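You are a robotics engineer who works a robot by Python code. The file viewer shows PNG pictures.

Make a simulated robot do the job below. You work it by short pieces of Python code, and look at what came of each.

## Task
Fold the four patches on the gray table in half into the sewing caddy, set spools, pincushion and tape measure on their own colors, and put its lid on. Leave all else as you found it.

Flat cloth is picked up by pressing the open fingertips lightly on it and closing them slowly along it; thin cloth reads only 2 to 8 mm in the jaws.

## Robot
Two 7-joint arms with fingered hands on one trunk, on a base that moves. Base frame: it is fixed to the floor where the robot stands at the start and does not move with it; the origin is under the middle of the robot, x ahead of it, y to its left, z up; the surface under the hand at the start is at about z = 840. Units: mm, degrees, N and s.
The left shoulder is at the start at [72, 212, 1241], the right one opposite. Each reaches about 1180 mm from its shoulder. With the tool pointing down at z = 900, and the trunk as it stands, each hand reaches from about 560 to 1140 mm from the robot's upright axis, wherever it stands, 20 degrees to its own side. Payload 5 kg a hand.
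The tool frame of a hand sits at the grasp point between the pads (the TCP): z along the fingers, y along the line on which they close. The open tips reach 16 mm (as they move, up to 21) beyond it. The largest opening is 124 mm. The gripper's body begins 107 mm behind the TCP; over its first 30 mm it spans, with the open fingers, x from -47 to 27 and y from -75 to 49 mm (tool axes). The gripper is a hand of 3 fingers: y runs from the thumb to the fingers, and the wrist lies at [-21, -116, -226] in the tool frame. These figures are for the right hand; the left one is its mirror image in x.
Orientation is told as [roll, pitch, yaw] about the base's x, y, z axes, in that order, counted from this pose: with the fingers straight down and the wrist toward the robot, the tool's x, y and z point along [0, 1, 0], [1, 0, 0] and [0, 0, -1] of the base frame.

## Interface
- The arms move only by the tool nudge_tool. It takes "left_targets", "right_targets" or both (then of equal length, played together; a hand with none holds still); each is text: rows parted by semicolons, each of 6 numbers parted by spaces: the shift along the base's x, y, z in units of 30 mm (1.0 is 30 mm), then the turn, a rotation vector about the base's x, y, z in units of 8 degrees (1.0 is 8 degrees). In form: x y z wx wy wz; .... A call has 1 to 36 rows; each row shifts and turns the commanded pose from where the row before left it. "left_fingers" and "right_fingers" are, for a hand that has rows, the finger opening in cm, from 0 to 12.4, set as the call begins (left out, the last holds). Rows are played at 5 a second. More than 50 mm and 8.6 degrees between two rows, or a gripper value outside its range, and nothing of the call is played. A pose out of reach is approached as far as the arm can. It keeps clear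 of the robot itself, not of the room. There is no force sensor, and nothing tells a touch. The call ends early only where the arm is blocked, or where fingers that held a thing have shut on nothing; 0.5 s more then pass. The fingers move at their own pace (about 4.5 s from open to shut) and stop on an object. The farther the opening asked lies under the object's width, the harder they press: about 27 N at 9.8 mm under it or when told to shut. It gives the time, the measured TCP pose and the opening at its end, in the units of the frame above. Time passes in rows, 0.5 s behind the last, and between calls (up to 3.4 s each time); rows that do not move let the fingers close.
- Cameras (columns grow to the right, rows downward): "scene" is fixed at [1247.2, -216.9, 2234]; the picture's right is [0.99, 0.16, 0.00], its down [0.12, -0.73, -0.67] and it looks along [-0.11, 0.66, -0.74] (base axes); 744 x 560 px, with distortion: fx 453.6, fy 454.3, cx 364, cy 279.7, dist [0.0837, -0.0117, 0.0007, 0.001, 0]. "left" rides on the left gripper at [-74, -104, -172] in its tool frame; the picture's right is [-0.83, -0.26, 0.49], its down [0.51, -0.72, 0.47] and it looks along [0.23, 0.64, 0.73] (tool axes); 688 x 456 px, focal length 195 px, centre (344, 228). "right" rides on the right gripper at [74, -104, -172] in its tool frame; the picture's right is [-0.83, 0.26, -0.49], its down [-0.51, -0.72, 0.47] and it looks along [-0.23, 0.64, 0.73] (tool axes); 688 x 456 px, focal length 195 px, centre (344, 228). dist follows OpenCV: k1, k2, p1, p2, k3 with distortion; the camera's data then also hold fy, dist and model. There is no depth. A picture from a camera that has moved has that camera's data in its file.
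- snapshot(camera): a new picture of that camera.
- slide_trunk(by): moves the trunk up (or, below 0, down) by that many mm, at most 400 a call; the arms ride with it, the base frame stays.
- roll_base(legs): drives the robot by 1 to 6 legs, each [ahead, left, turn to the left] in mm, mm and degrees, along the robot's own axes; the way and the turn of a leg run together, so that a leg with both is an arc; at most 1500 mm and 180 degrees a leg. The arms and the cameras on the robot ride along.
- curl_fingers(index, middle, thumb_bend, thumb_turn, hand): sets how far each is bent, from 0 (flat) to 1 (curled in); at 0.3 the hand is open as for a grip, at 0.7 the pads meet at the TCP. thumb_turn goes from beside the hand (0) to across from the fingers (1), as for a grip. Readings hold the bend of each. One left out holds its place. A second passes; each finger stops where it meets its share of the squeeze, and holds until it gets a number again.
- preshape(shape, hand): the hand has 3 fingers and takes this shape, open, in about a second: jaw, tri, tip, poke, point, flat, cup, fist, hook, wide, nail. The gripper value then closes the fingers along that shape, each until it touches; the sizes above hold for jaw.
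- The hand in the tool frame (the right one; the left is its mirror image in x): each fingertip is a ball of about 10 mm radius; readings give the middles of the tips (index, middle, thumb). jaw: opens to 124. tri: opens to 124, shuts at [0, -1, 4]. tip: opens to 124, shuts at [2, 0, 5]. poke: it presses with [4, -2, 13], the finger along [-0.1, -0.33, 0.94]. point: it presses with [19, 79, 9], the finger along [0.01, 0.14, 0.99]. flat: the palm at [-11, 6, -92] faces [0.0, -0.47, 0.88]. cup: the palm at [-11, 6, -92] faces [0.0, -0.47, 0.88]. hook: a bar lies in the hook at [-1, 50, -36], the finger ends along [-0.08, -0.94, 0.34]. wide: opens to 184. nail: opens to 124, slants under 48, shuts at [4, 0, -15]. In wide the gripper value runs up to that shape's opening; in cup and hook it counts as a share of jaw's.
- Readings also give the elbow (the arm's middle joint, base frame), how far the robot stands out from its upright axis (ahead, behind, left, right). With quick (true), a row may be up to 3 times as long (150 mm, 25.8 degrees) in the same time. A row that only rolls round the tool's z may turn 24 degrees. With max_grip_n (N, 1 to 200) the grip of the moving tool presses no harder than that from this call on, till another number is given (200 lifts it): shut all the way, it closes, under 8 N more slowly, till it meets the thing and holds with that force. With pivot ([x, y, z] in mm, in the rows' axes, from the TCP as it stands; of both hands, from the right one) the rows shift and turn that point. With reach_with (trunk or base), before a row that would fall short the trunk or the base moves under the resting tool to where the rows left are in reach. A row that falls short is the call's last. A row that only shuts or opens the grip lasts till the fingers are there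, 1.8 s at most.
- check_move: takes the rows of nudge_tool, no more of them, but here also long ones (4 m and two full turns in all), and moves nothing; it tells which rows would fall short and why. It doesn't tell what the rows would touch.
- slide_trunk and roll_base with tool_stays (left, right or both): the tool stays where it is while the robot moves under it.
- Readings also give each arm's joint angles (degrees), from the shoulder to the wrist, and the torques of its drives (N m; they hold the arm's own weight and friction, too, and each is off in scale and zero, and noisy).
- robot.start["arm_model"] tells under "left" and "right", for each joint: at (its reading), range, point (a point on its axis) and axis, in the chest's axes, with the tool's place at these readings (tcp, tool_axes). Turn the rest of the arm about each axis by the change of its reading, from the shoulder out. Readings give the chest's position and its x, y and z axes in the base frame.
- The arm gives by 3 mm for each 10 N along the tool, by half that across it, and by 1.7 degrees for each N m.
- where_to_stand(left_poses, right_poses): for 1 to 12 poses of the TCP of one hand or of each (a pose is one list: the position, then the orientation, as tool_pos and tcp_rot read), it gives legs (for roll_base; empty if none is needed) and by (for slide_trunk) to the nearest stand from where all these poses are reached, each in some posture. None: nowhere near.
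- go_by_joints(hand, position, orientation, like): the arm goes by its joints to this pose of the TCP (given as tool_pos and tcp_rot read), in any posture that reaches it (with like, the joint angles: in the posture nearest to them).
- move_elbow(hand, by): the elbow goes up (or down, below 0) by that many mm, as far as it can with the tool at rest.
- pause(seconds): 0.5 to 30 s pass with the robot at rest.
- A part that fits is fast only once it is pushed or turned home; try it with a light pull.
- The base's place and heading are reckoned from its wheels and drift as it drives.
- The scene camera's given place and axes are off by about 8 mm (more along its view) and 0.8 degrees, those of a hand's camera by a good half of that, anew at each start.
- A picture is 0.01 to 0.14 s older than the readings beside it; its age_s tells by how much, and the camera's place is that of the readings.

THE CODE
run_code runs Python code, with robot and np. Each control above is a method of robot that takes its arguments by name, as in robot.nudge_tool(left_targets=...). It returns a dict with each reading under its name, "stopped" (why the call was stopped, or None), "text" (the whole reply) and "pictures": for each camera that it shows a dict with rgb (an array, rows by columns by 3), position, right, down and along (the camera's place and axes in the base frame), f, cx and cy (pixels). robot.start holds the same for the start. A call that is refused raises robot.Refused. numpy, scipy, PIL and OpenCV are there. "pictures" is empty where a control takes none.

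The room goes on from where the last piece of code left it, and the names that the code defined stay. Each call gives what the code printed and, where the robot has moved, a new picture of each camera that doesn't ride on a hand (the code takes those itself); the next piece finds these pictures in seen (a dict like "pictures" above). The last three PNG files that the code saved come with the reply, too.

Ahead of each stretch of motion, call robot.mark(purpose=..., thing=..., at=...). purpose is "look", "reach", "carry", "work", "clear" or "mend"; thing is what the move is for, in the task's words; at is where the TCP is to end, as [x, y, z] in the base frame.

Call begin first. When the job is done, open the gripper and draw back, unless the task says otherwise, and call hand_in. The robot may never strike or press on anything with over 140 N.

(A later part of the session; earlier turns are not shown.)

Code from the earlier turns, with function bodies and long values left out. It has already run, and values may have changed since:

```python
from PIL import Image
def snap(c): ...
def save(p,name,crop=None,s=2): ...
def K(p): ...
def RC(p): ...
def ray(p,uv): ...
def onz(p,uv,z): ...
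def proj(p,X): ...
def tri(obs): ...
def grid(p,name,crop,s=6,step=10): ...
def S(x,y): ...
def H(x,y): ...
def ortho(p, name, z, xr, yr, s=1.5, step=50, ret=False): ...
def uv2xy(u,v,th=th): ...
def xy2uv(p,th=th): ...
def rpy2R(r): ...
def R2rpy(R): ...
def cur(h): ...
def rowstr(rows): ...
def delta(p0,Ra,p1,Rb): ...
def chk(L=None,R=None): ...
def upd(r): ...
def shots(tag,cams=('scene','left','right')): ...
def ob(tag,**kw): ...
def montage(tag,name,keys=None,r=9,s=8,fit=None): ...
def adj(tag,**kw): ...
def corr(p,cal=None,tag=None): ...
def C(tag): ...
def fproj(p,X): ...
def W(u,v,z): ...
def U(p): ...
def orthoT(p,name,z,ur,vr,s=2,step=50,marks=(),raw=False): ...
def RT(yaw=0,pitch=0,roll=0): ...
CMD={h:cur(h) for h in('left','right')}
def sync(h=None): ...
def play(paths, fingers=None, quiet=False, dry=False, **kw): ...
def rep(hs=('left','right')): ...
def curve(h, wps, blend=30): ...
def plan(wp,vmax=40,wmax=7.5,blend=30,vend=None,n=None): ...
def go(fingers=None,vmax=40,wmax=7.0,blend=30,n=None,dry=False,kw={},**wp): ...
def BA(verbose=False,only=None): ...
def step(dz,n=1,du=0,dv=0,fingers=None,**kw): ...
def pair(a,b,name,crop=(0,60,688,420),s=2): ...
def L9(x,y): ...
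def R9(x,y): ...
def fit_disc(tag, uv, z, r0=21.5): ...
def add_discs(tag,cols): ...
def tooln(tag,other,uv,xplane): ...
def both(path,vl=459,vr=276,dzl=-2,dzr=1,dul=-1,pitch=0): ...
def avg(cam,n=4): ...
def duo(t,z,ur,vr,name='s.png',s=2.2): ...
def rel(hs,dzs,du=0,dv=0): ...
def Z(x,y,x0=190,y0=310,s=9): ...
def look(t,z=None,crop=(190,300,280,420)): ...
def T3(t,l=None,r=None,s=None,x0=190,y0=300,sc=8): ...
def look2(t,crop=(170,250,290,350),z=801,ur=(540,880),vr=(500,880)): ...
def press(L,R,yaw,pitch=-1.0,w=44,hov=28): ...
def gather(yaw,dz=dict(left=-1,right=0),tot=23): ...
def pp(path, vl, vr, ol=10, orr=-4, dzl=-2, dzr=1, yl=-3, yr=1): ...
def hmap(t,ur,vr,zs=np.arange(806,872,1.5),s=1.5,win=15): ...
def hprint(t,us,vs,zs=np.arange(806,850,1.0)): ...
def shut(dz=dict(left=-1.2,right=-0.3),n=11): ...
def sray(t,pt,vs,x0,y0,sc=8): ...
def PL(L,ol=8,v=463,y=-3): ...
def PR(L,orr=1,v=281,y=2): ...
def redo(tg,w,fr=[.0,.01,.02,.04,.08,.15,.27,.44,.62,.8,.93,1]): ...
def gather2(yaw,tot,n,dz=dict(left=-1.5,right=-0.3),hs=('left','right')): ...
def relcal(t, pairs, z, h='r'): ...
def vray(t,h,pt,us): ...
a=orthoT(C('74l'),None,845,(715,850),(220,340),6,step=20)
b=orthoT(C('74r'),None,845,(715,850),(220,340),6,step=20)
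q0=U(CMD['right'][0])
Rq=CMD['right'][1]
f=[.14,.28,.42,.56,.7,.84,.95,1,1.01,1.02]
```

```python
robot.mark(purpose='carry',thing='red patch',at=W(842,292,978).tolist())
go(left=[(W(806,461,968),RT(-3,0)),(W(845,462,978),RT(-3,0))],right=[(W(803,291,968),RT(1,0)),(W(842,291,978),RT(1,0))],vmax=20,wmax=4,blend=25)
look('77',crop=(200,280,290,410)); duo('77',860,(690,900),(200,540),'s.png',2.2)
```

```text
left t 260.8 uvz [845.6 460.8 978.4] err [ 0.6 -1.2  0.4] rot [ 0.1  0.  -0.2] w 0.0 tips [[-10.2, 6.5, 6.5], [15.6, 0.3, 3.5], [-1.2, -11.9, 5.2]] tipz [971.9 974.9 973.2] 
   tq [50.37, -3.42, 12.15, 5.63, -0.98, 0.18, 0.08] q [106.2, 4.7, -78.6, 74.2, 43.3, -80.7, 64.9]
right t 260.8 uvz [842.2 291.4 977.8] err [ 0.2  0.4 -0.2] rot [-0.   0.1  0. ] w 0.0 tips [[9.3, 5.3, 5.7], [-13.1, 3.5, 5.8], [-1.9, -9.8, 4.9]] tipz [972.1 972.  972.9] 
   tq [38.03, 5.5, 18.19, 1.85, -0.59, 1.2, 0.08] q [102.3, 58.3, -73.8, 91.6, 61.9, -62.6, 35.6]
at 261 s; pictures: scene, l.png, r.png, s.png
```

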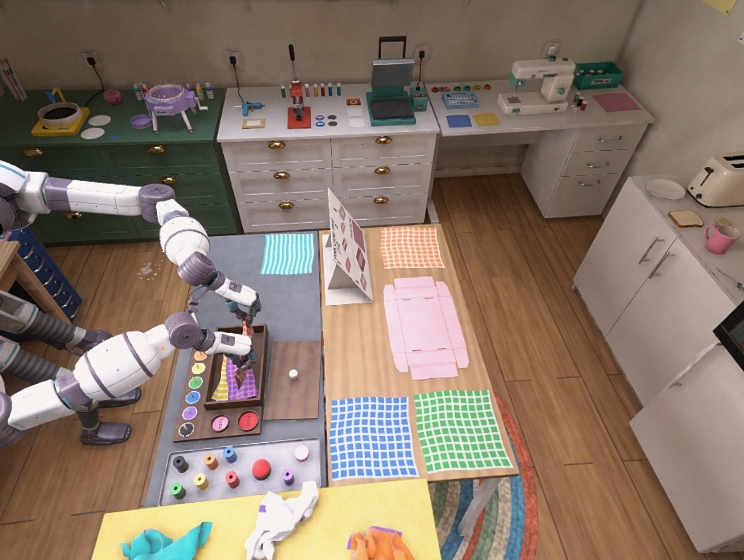

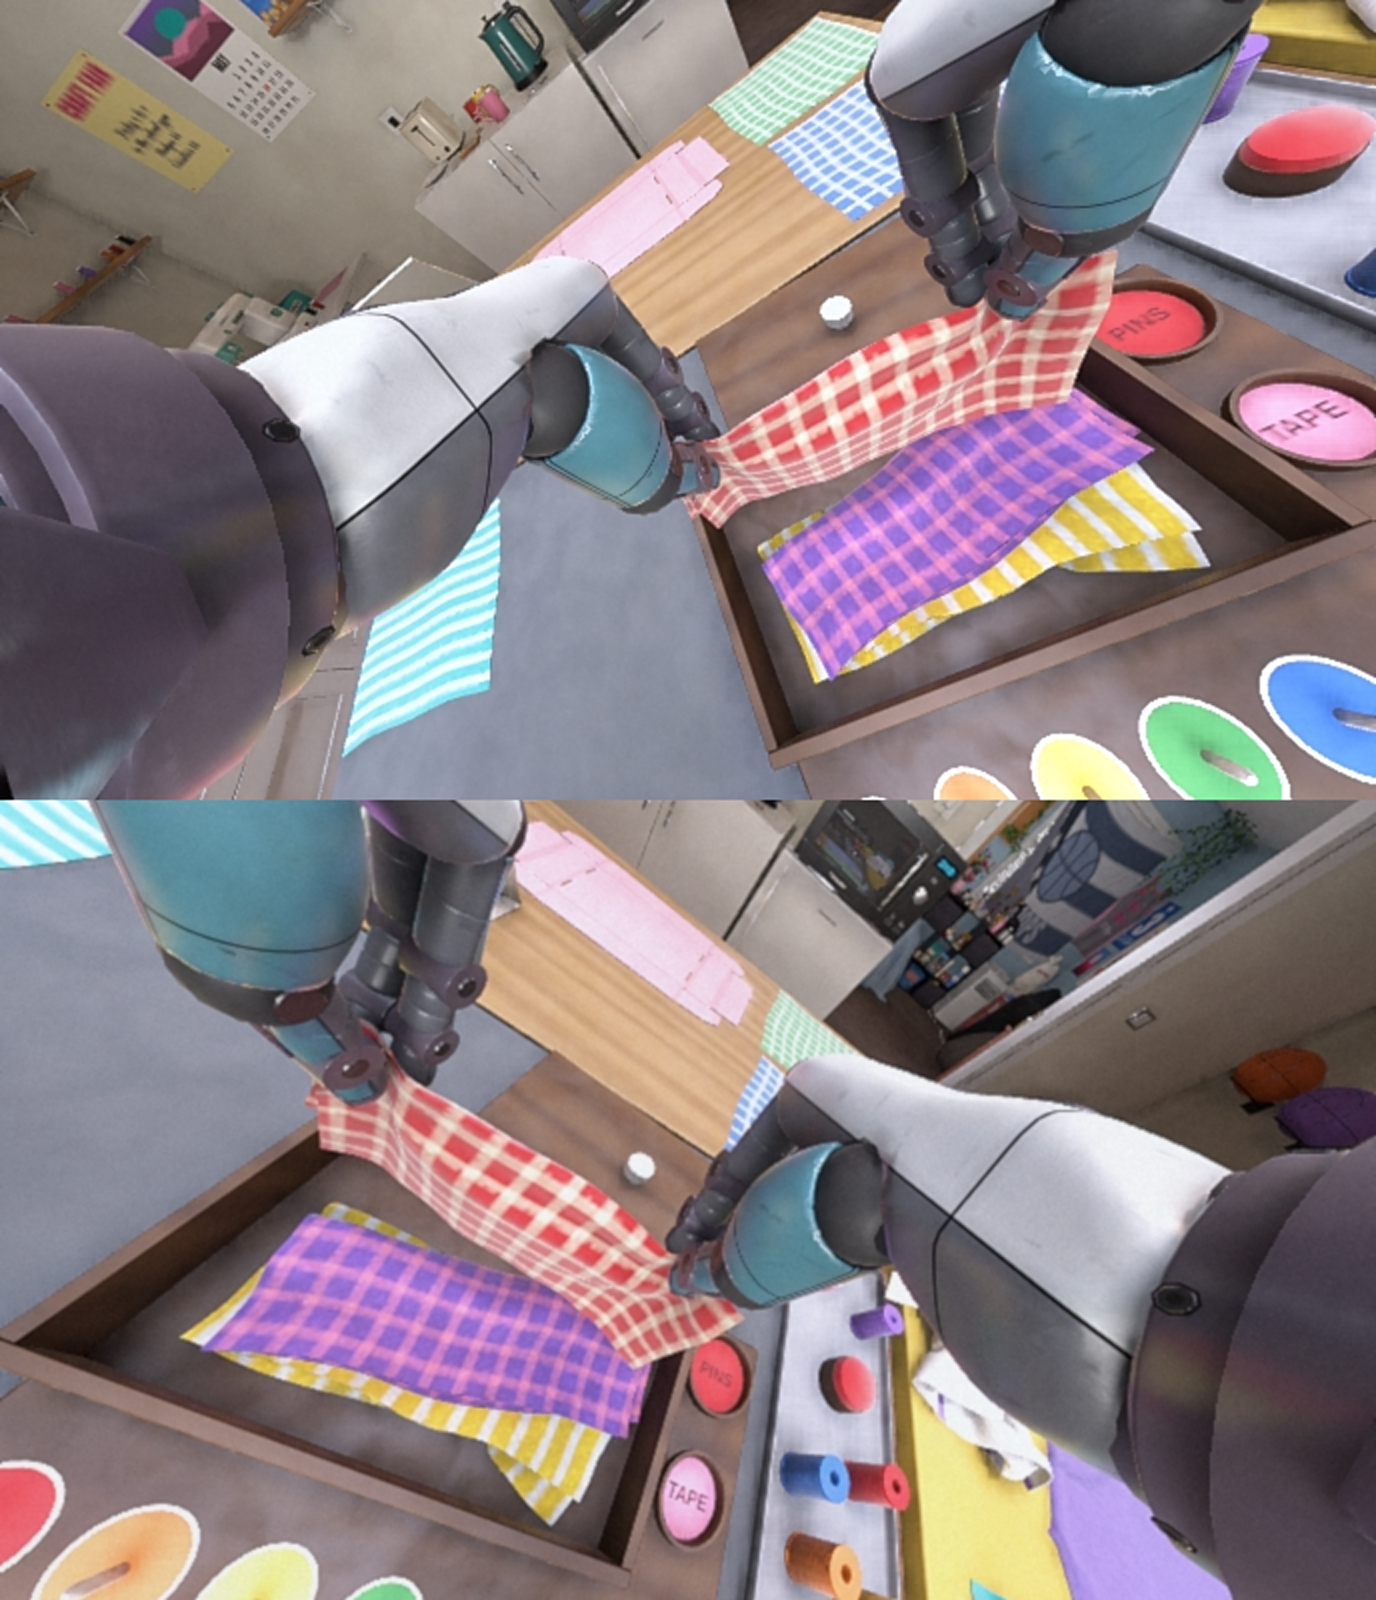

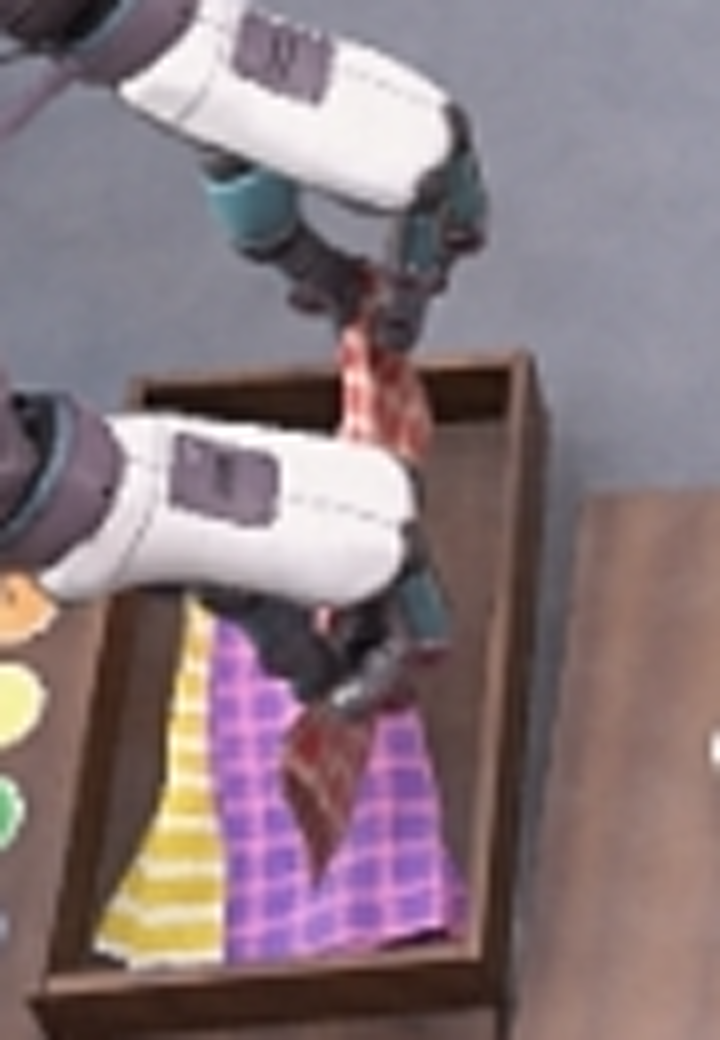

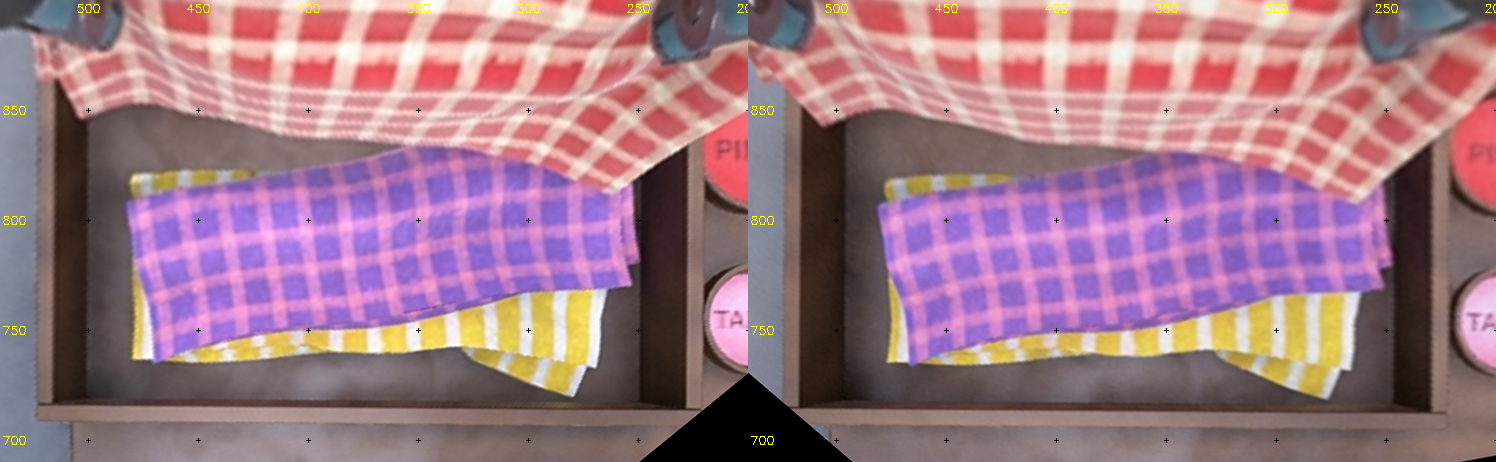

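```python
print('NL',T3('77',l=(719,529),r=(320,1148)))
print('NR',T3('77',l=(1066,402),r=(633,1367)))
print('NRs',T3('77',l=(1066,402),r=(633,1367),s=(318,888),x0=200,y0=280))
for nm,pt in dict(a=(345,820),b=(285,760),c=(378,725)).items(): print(nm,sray('77',pt,[245,260,275],200,280))
for nm,pt in dict(a=(428,420),b=(345,335),c=(420,460)).items(): print(nm,sray('77',pt,[450,470,490],200,280))
a=avg('scene',6);save(a,'r.png',(225,315,265,395),14)
save(avg('right',3),'s.png',(130,120,280,230),9)
hprint('77',[740,760,780,800,810,820],[470,440,410,380,350,320,290,270],np.arange(806,860,1.0))
```

```text
NL (array([835.5, 494.7, 883.2]), [[0.4, 0.9], [0.9, -1.0]])
NR (array([808. , 266.4, 868.2]), [[1.0, 0.8], [0.4, -1.0]])
NRs (array([813.1, 259.5, 850. ]), [[-0.4, 1.0], [0.9, -1.2], [-0.4, 0.2]])
a [[841.1, 245.0, 928.4], [834.9, 260.0, 902.5], [828.7, 275.0, 876.6]]
b [[827.5, 245.0, 977.2], [821.1, 260.0, 952.3], [814.7, 275.0, 927.3]]
c [[866.2, 245.0, 996.7], [860.5, 260.0, 972.1], [854.8, 275.0, 947.6]]
a [[855.0, 450.0, 908.5], [848.8, 470.0, 880.9], [842.6, 490.0, 853.4]]
b [[831.7, 450.0, 974.0], [825.0, 470.0, 947.8], [818.3, 490.0, 921.6]]
c [[846.4, 450.0, 879.0], [840.0, 470.0, 850.8], [833.7, 490.0, 822.6]]
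       470  440  410  380  350  320  290  270
 740:  826    .    .  844  843  851  839  833
 760:  831  836  834  841    .  842  838  833
 780:  845  841    .  830  834  843    .  829
 800:  847  852  849  859  846  833  840  818
 810:  844  859  849  847  854  832  842  842
 820:  832  826  842  850  843  844  847    .
at 262 s; pictures: r.png, s.png
```

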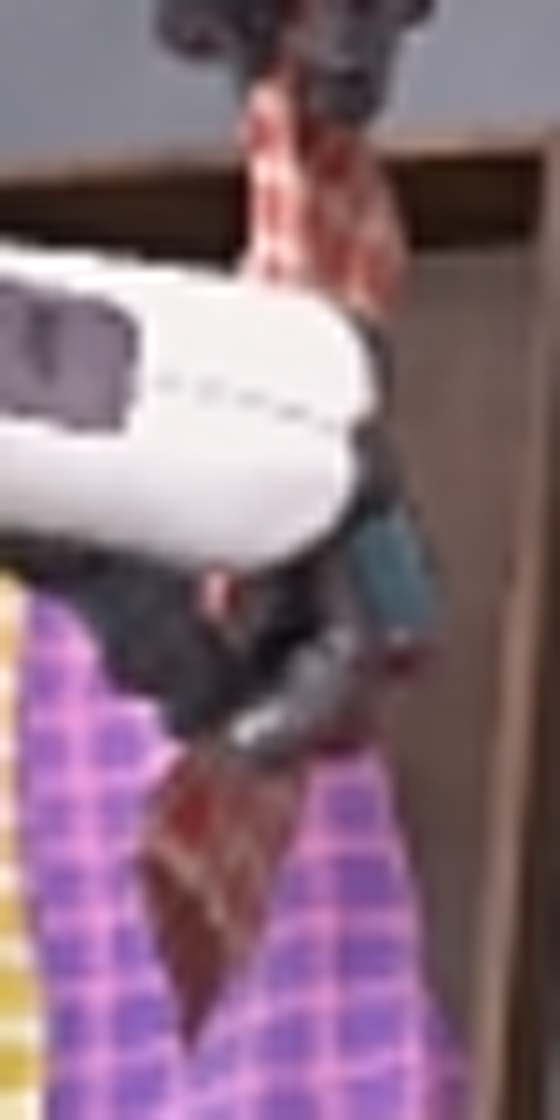

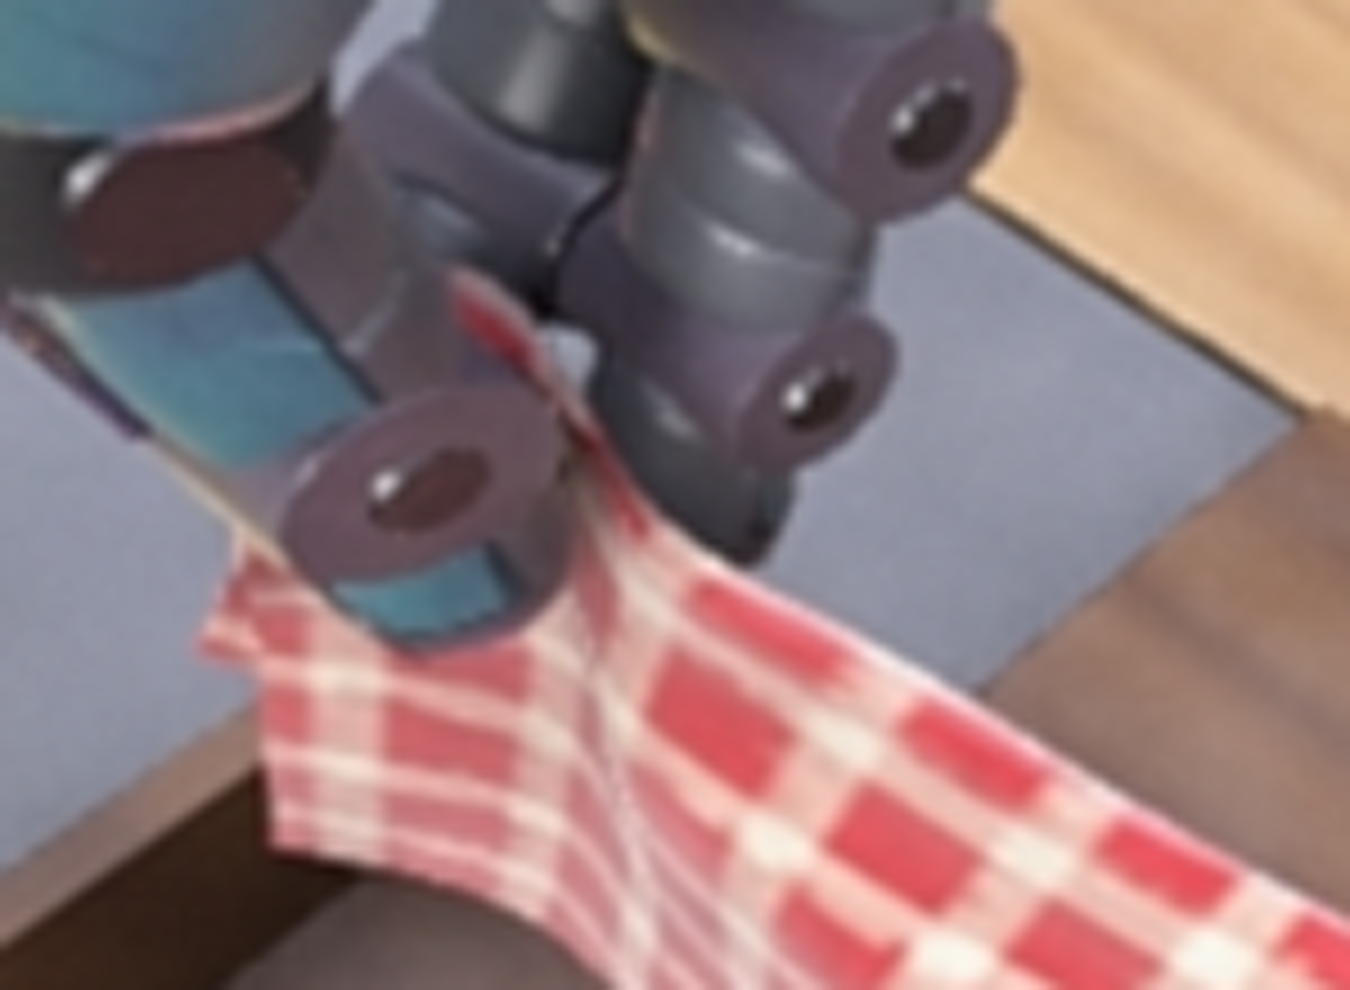

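```python
print('FL',T3('77',l=(686,508),r=(306,1102)))
print('FR',sray('77',(240,935),[245,255,265,275],225,315,14))
print('NR',sray('77',(190,1045),[250,255,260,265,270],225,315,14))
print('top R',sray('77',(140,855),[235,245,255],225,315,14))
print('purple NL',T3('77',l=(833,678),r=(203,1348)),'purple NR',T3('77',l=(1151,451),r=(626,1436)),'box NL',T3('77',l=(773,768),r=(0,1345)))
save(avg('left',3),'s.png',(310,240,400,320),12)
save(avg('left',3),'l.png',(470,140,590,260),9)
```

```text
FL (array([838.2, 493.4, 929.1]), [[1.8, 2.6], [2.3, -3.5]])
FR [[838.9, 245.0, 933.5], [834.8, 255.0, 916.3], [830.6, 265.0, 899.1], [826.5, 275.0, 881.9]]
NR [[816.6, 250.0, 877.6], [814.4, 255.0, 868.7], [812.2, 260.0, 859.7], [810.0, 265.0, 850.8], [807.8, 270.0, 841.9]]
top R [[828.8, 235.0, 988.1], [824.4, 245.0, 971.4], [820.1, 255.0, 954.7]]
purple NL (array([735.2, 471.9, 844.9]), [[0.3, 0.5], [0.6, -0.6]]) purple NR (array([774. , 238.2, 824.7]), [[0.1, 0.1], [0.0, -0.1]]) box NL (array([709. , 534.4, 833. ]), [[-0.6, -1.8], [-2.9, 1.9]])
at 262 s; pictures: s.png, l.png
```

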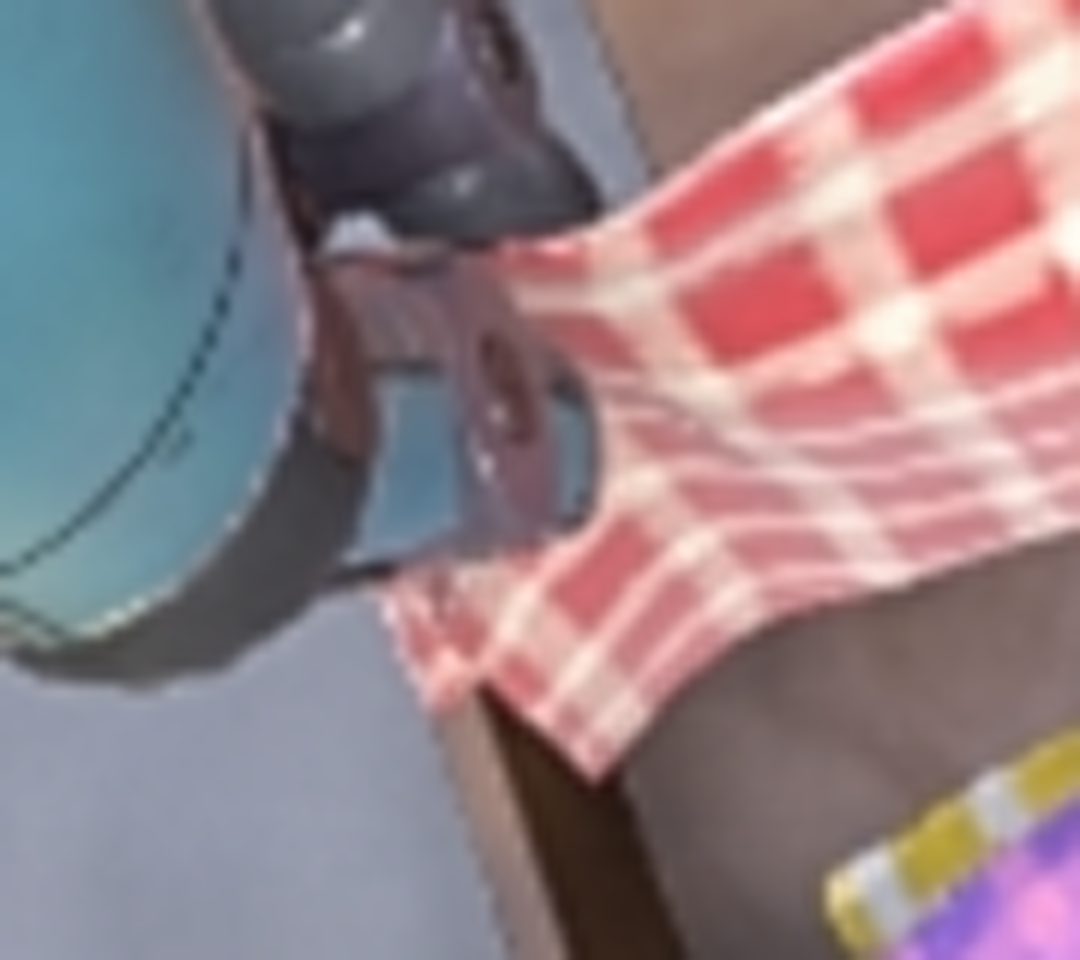

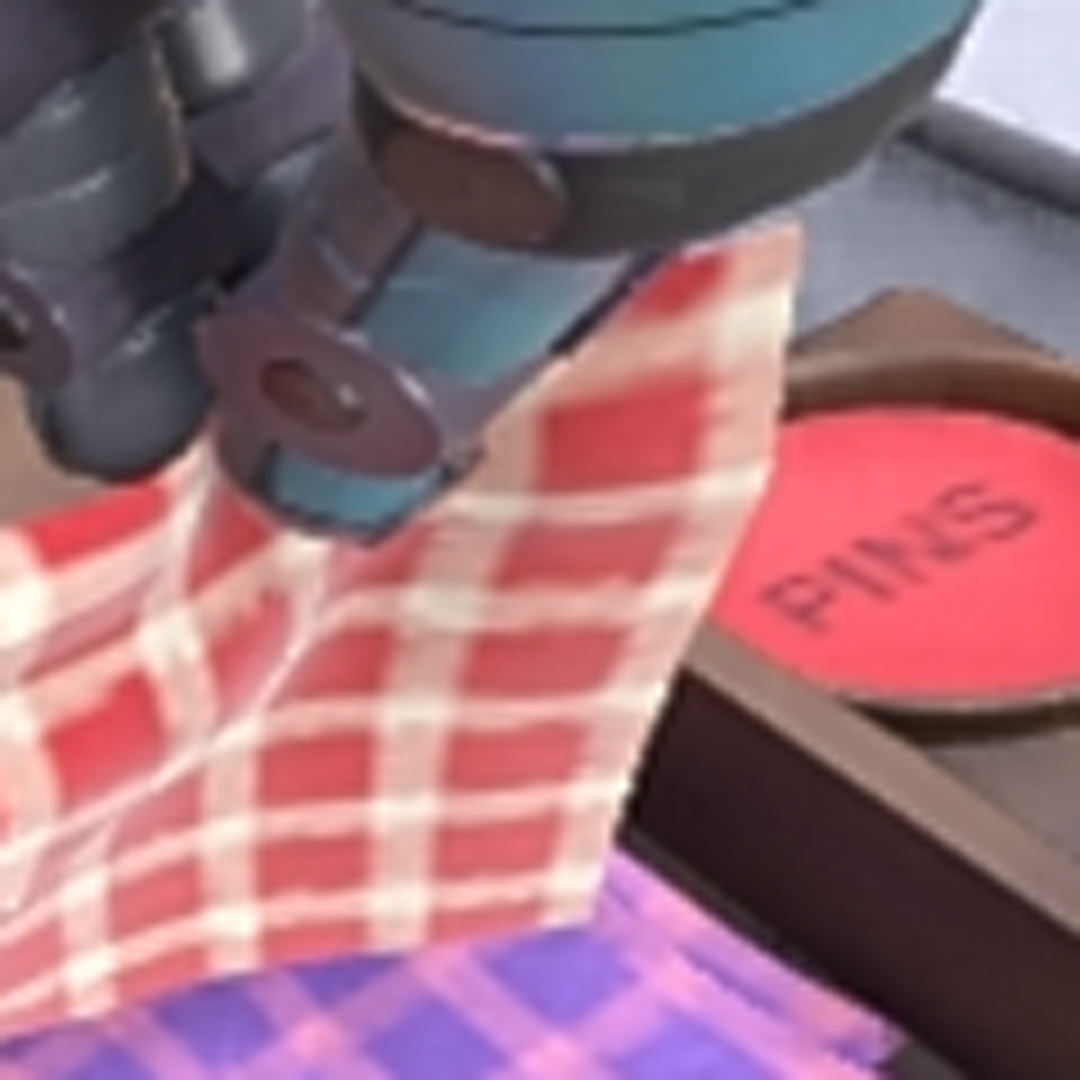

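```python
def tri2(t,a,b):
    X,e=tri([(C(t+'l'),a),(C(t+'r'),b)]);return np.round(U(X),1),np.round(e,1).tolist()
print('FL',tri2('77',Z(432,708,310,240,12),Z(198,650,130,120,9)))
print('NL',tri2('77',Z(595,785,310,240,12),Z(275,848,130,120,9)))
for z in (890,900,910,920): print(z,U(onz(C('77l'),Z(432,708,310,240,12),z)),U(onz(C('77r'),Z(198,650,130,120,9),z)))
for z in (860,870,880): print(z,U(onz(C('77l'),Z(595,785,310,240,12),z)),U(onz(C('77r'),Z(275,848,130,120,9),z)))
```

```text
FL (array([835.9, 495. , 924. ]), [[0.4, 0.8], [0.9, -0.9]])
NL (array([837.8, 497.9, 876.2]), [[0.3, 0.6], [0.6, -0.6]])
890 [851.8 509.7 890. ] [849.4 515.4 890. ]
900 [847.5 505.5 900. ] [845.1 509.3 900. ]
910 [843.2 501.2 910. ] [840.7 503.2 910. ]
920 [838.9 496.9 920. ] [836.4 497.2 920. ]
860 [844.6 503.9 860. ] [842.7 506.  860. ]
870 [840.9 500.2 870. ] [839.1 500.9 870. ]
880 [837.3 496.6 880. ] [835.4 495.8 880. ]
at 262 s; pictures: none, as the robot has not moved
```

```python
robot.mark(purpose='work',thing='red patch',at=W(834,291,921).tolist())
kL=dict(ol=0,v=461,y=-3);kR=dict(orr=0,v=291,y=1)
go(left=PL([(852,946),(846,932),(786,928),(783,914),(816,908),(828,905)],**kL),right=PR([(868,964),(862,953),(796,946),(791,930),(822,924),(834,921)],**kR),vmax=13,wmax=4,blend=8)
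look('78',crop=(200,280,290,410)); duo('78',845,(690,900),(200,540),'s.png',2.2)
```

```text
left t 265.3 uvz [828.2 459.8 905.5] err [ 0.2 -1.2  0.5] rot [-0.   0.2 -0.1] w 0.0 tips [[-10.2, 6.5, 6.5], [15.6, 0.3, 3.5], [-1.2, -11.9, 5.2]] tipz [899.  902.  900.3] 
   tq [49.38, -3.51, 11.86, 6.8, -0.98, 0.0, 0.17] q [102.2, 5.4, -82.1, 75.8, 40.2, -77.8, 68.6]
right t 265.3 uvz [833.7 291.6 920.6] err [-0.3  0.6 -0.4] rot [-0.   0.1 -0.1] w 0.0 tips [[9.3, 5.3, 5.7], [-13.1, 3.5, 5.8], [-1.9, -9.8, 4.9]] tipz [914.9 914.8 915.7] 
   tq [36.85, 6.37, 18.66, 1.33, -0.65, 1.1, 0.12] q [98.7, 58.8, -75.7, 92.2, 58.8, -58.1, 38.1]
at 265 s; pictures: scene, l.png, r.png, s.png
```

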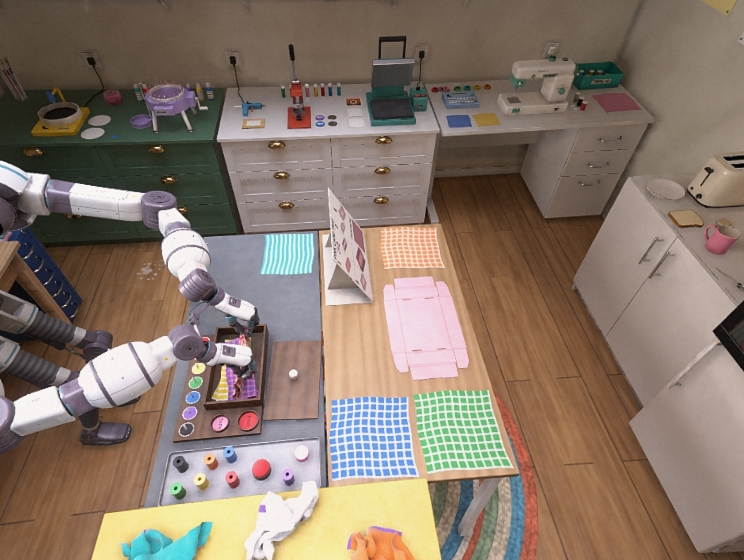

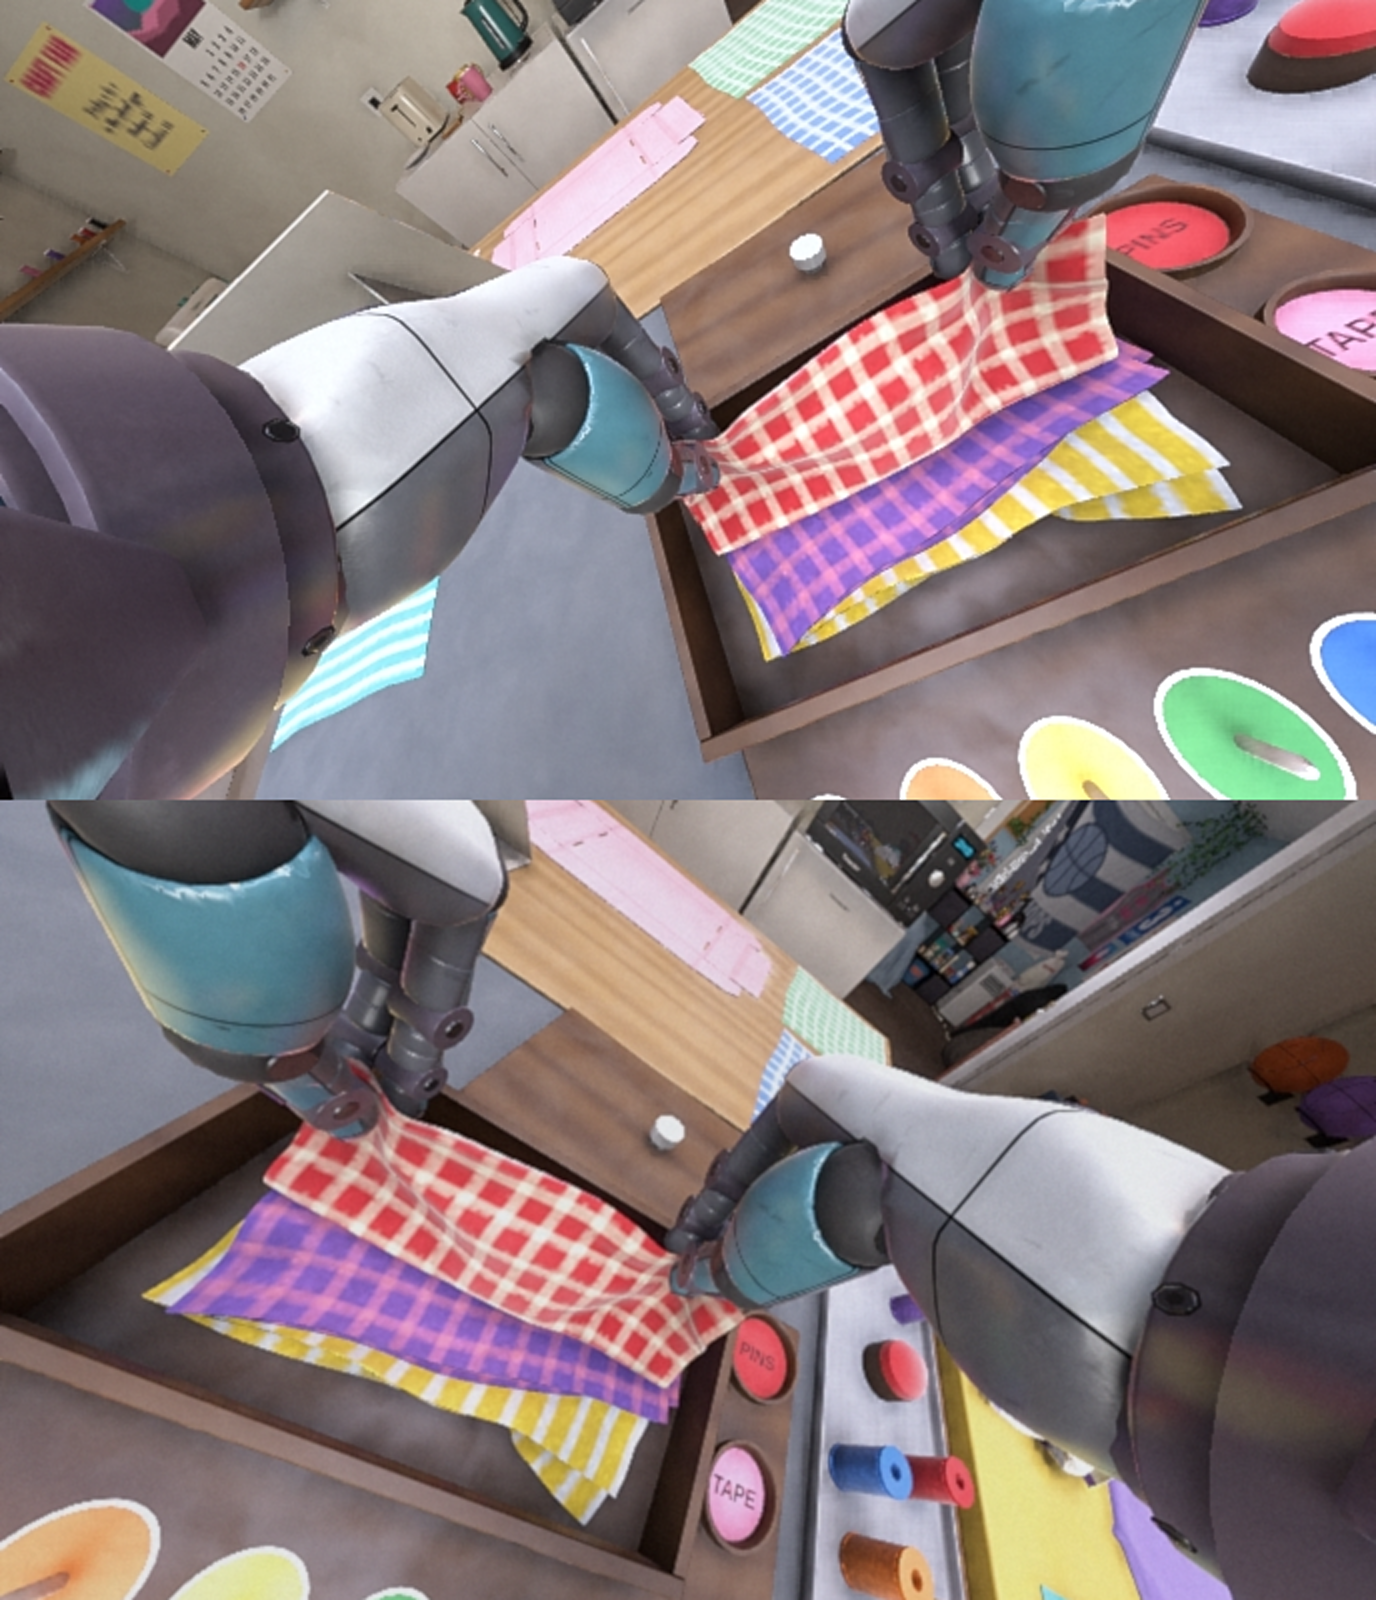

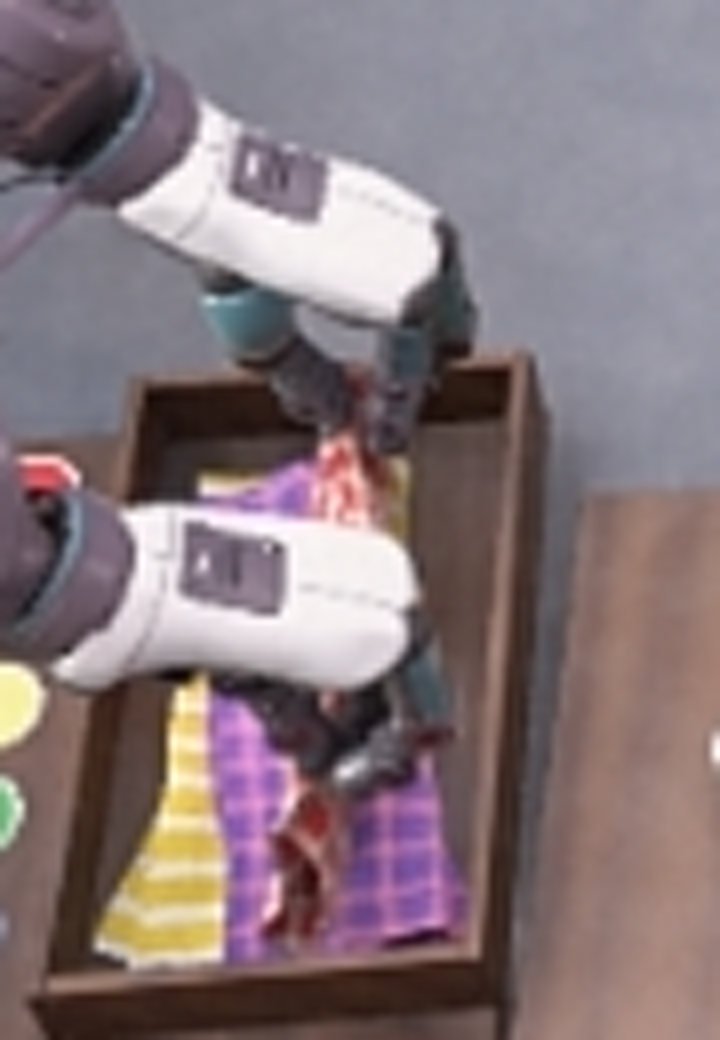

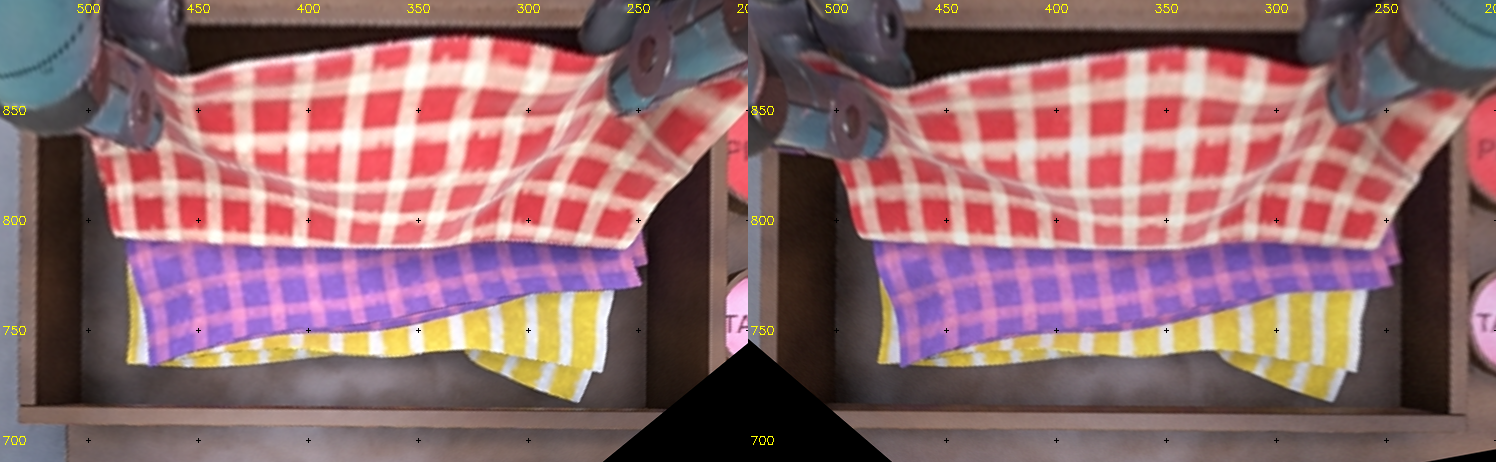

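```python
a=avg('scene',8);save(a,'r.png',(222,365,262,405),24)
save(avg('right',3),'s.png',(110,130,260,230),9)
save(avg('left',3),'l.png',(470,100,590,240),8)
```

```text
at 265 s; pictures: r.png, s.png, l.png
```

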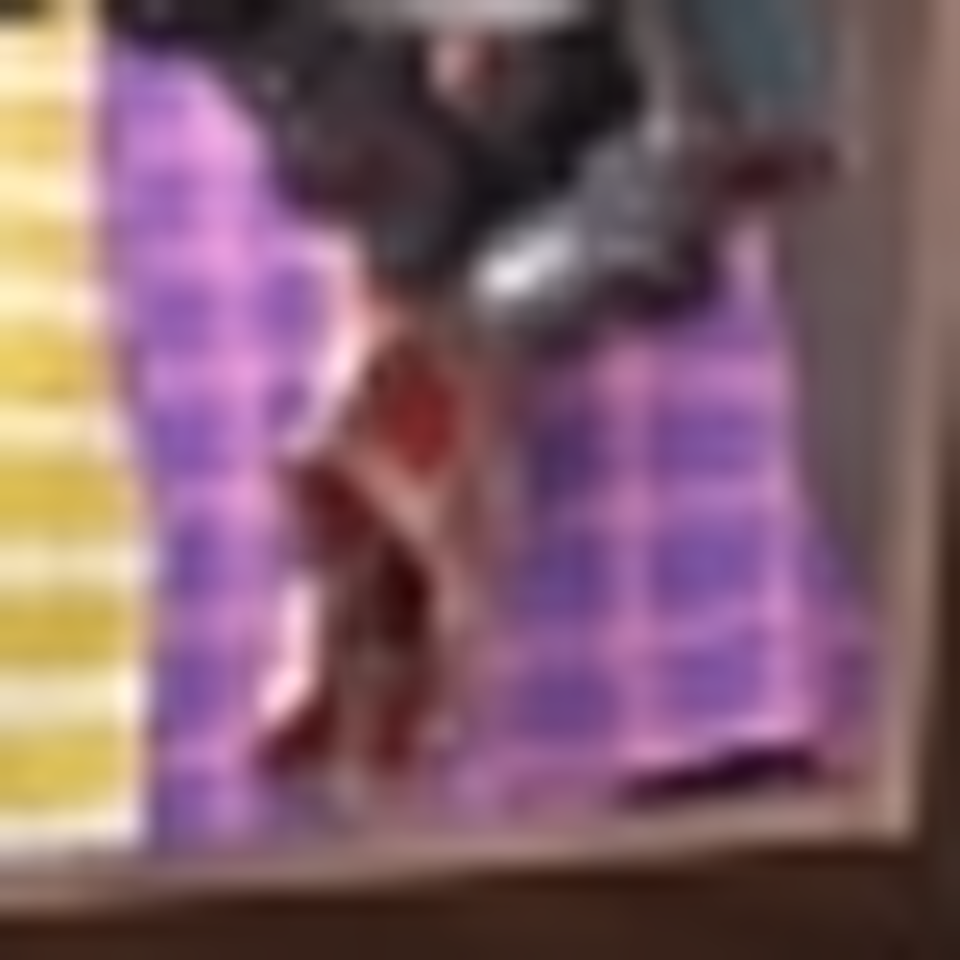

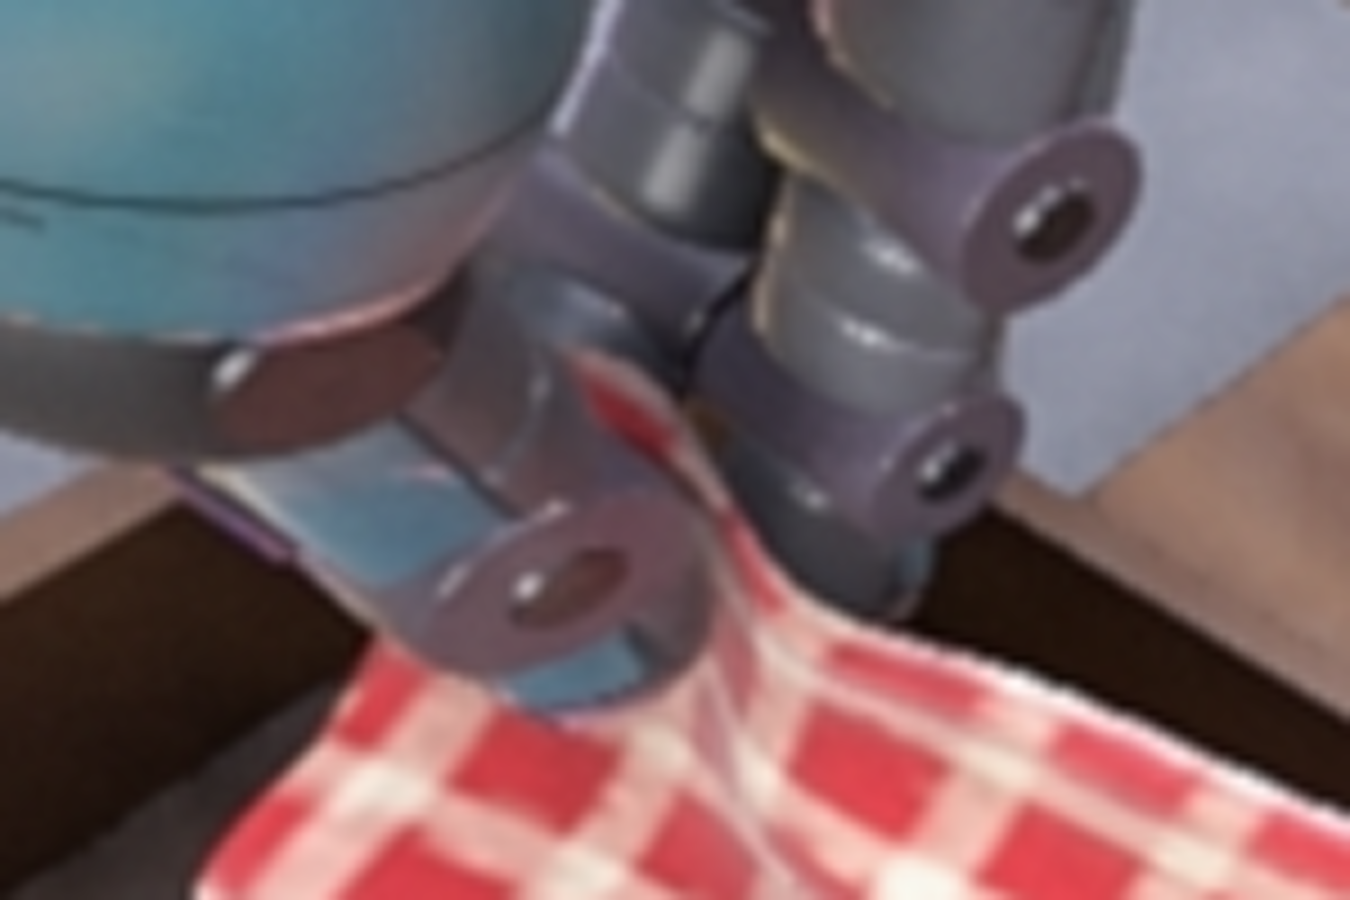

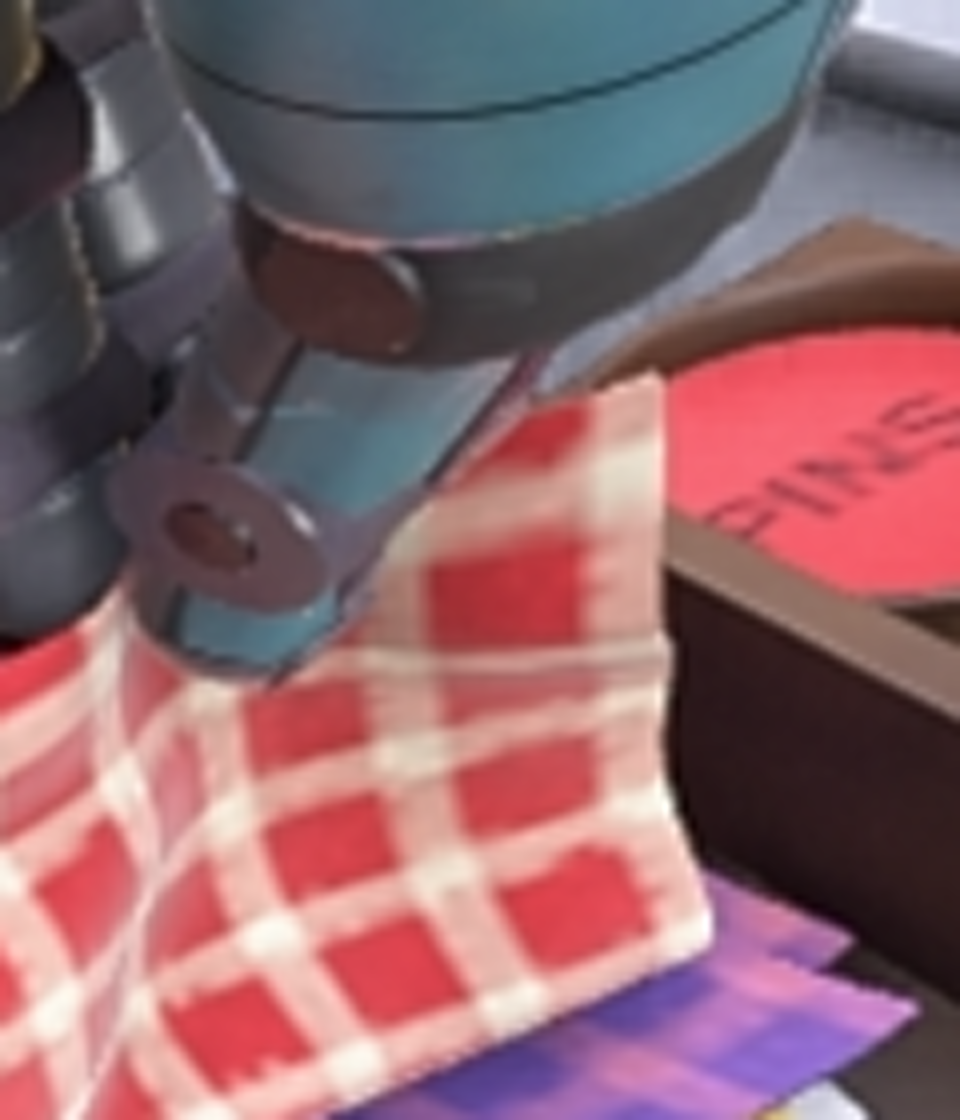

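```python
for nm,pt in dict(Ncorner=(425,785),bend=(255,765),Fcorner=(468,640),Flow=(470,700),purpleNR=(150,850)).items(): print(nm,sray('78',pt,[245,250,255,260,265,275],222,365,24))
save(a,'r.png',(228,322,262,352),28)
print(T3('78',l=(1116,356),r=(668,1386)),T3('78',l=(720,553),r=(263,1182)))
```

```text
Ncorner [[812.2, 245.0, 833.2], [809.9, 250.0, 823.9], [807.7, 255.0, 814.6], [805.4, 260.0, 805.4], [803.2, 265.0, 796.1], [798.7, 275.0, 777.6]]
bend [[791.3, 245.0, 843.1], [788.9, 250.0, 833.9], [786.5, 255.0, 824.7], [784.1, 260.0, 815.5], [781.8, 265.0, 806.3], [777.0, 275.0, 787.9]]
Fcorner [[825.3, 245.0, 871.9], [823.1, 250.0, 862.9], [821.0, 255.0, 853.9], [818.8, 260.0, 844.9], [816.6, 265.0, 835.8], [812.3, 275.0, 817.8]]
Flow [[822.5, 245.0, 855.5], [820.3, 250.0, 846.4], [818.1, 255.0, 837.3], [815.9, 260.0, 828.2], [813.7, 265.0, 819.1], [809.4, 275.0, 800.8]]
purpleNR [[772.9, 245.0, 822.1], [770.4, 250.0, 812.8], [767.9, 255.0, 803.4], [765.4, 260.0, 794.1], [762.9, 265.0, 784.7], [757.9, 275.0, 766.1]]
(array([794.3, 242.1, 820.7]), [[-0.4, -0.2], [-0.0, 0.3]]) (array([787.4, 479. , 862.9]), [[0.2, 0.2], [0.1, -0.3]])
at 265 s; pictures: r.png
```

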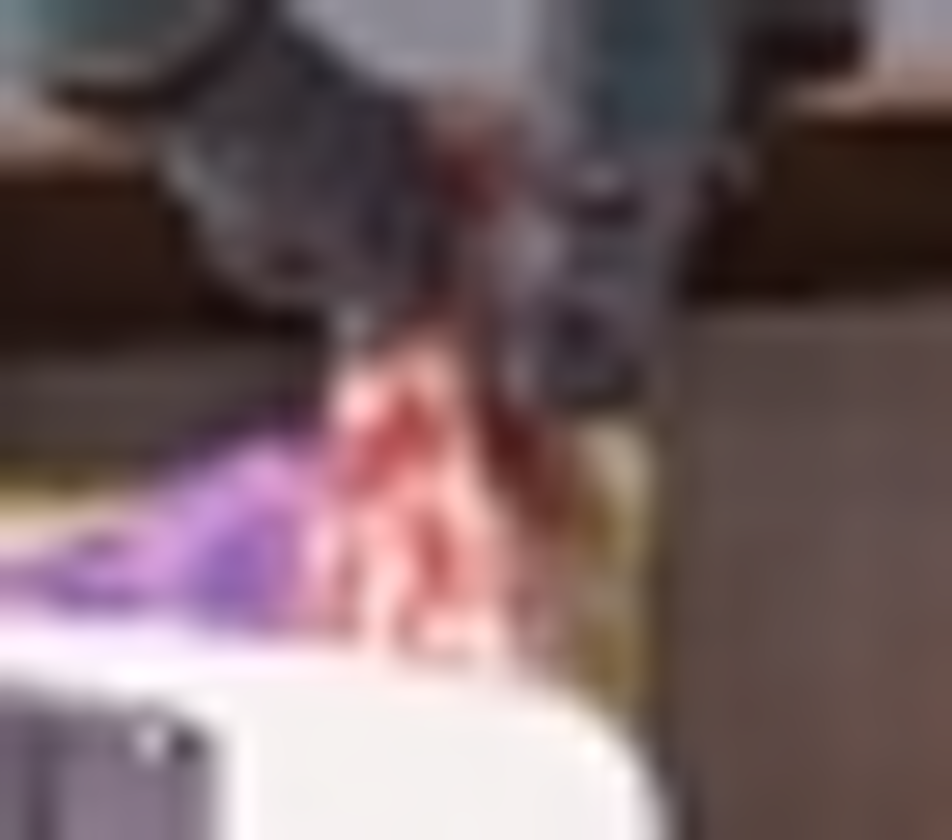

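```python
robot.mark(purpose='work',thing='red patch',at=W(768,291,874).tolist())
go(left=PL([(832,898),(826,891),(800,878),(778,870)],**kL),right=PR([(837,912),(830,903),(795,884),(768,874)],**kR),vmax=11,wmax=4,blend=8)
look('79',crop=(200,300,290,420)); duo('79',850,(690,900),(200,540),'s.png',2.2)
```

```text
left t 267.8 uvz [778.9 460.5 870.7] err [ 0.9 -0.5  0.7] rot [-0.   0.2 -0.1] w 0.0 tips [[-10.2, 6.5, 6.5], [15.6, 0.3, 3.5], [-1.2, -11.9, 5.2]] tipz [864.2 867.2 865.5] 
   tq [46.07, -4.0, 12.91, 6.61, -0.9, 0.04, 0.12] q [99.0, 7.6, -83.8, 83.5, 36.7, -80.1, 74.0]
right t 267.8 uvz [767.7 291.9 873.7] err [-0.3  0.9 -0.3] rot [ 0.   0.  -0.1] w 0.0 tips [[9.3, 5.3, 5.7], [-13.1, 3.5, 5.8], [-1.9, -9.8, 4.9]] tipz [868.  867.9 868.8] 
   tq [33.8, 9.08, 17.91, 1.23, -0.6, 0.93, -0.09] q [92.4, 64.7, -75.7, 101.8, 52.9, -55.5, 45.0]
at 268 s; pictures: scene, l.png, r.png, s.png
```

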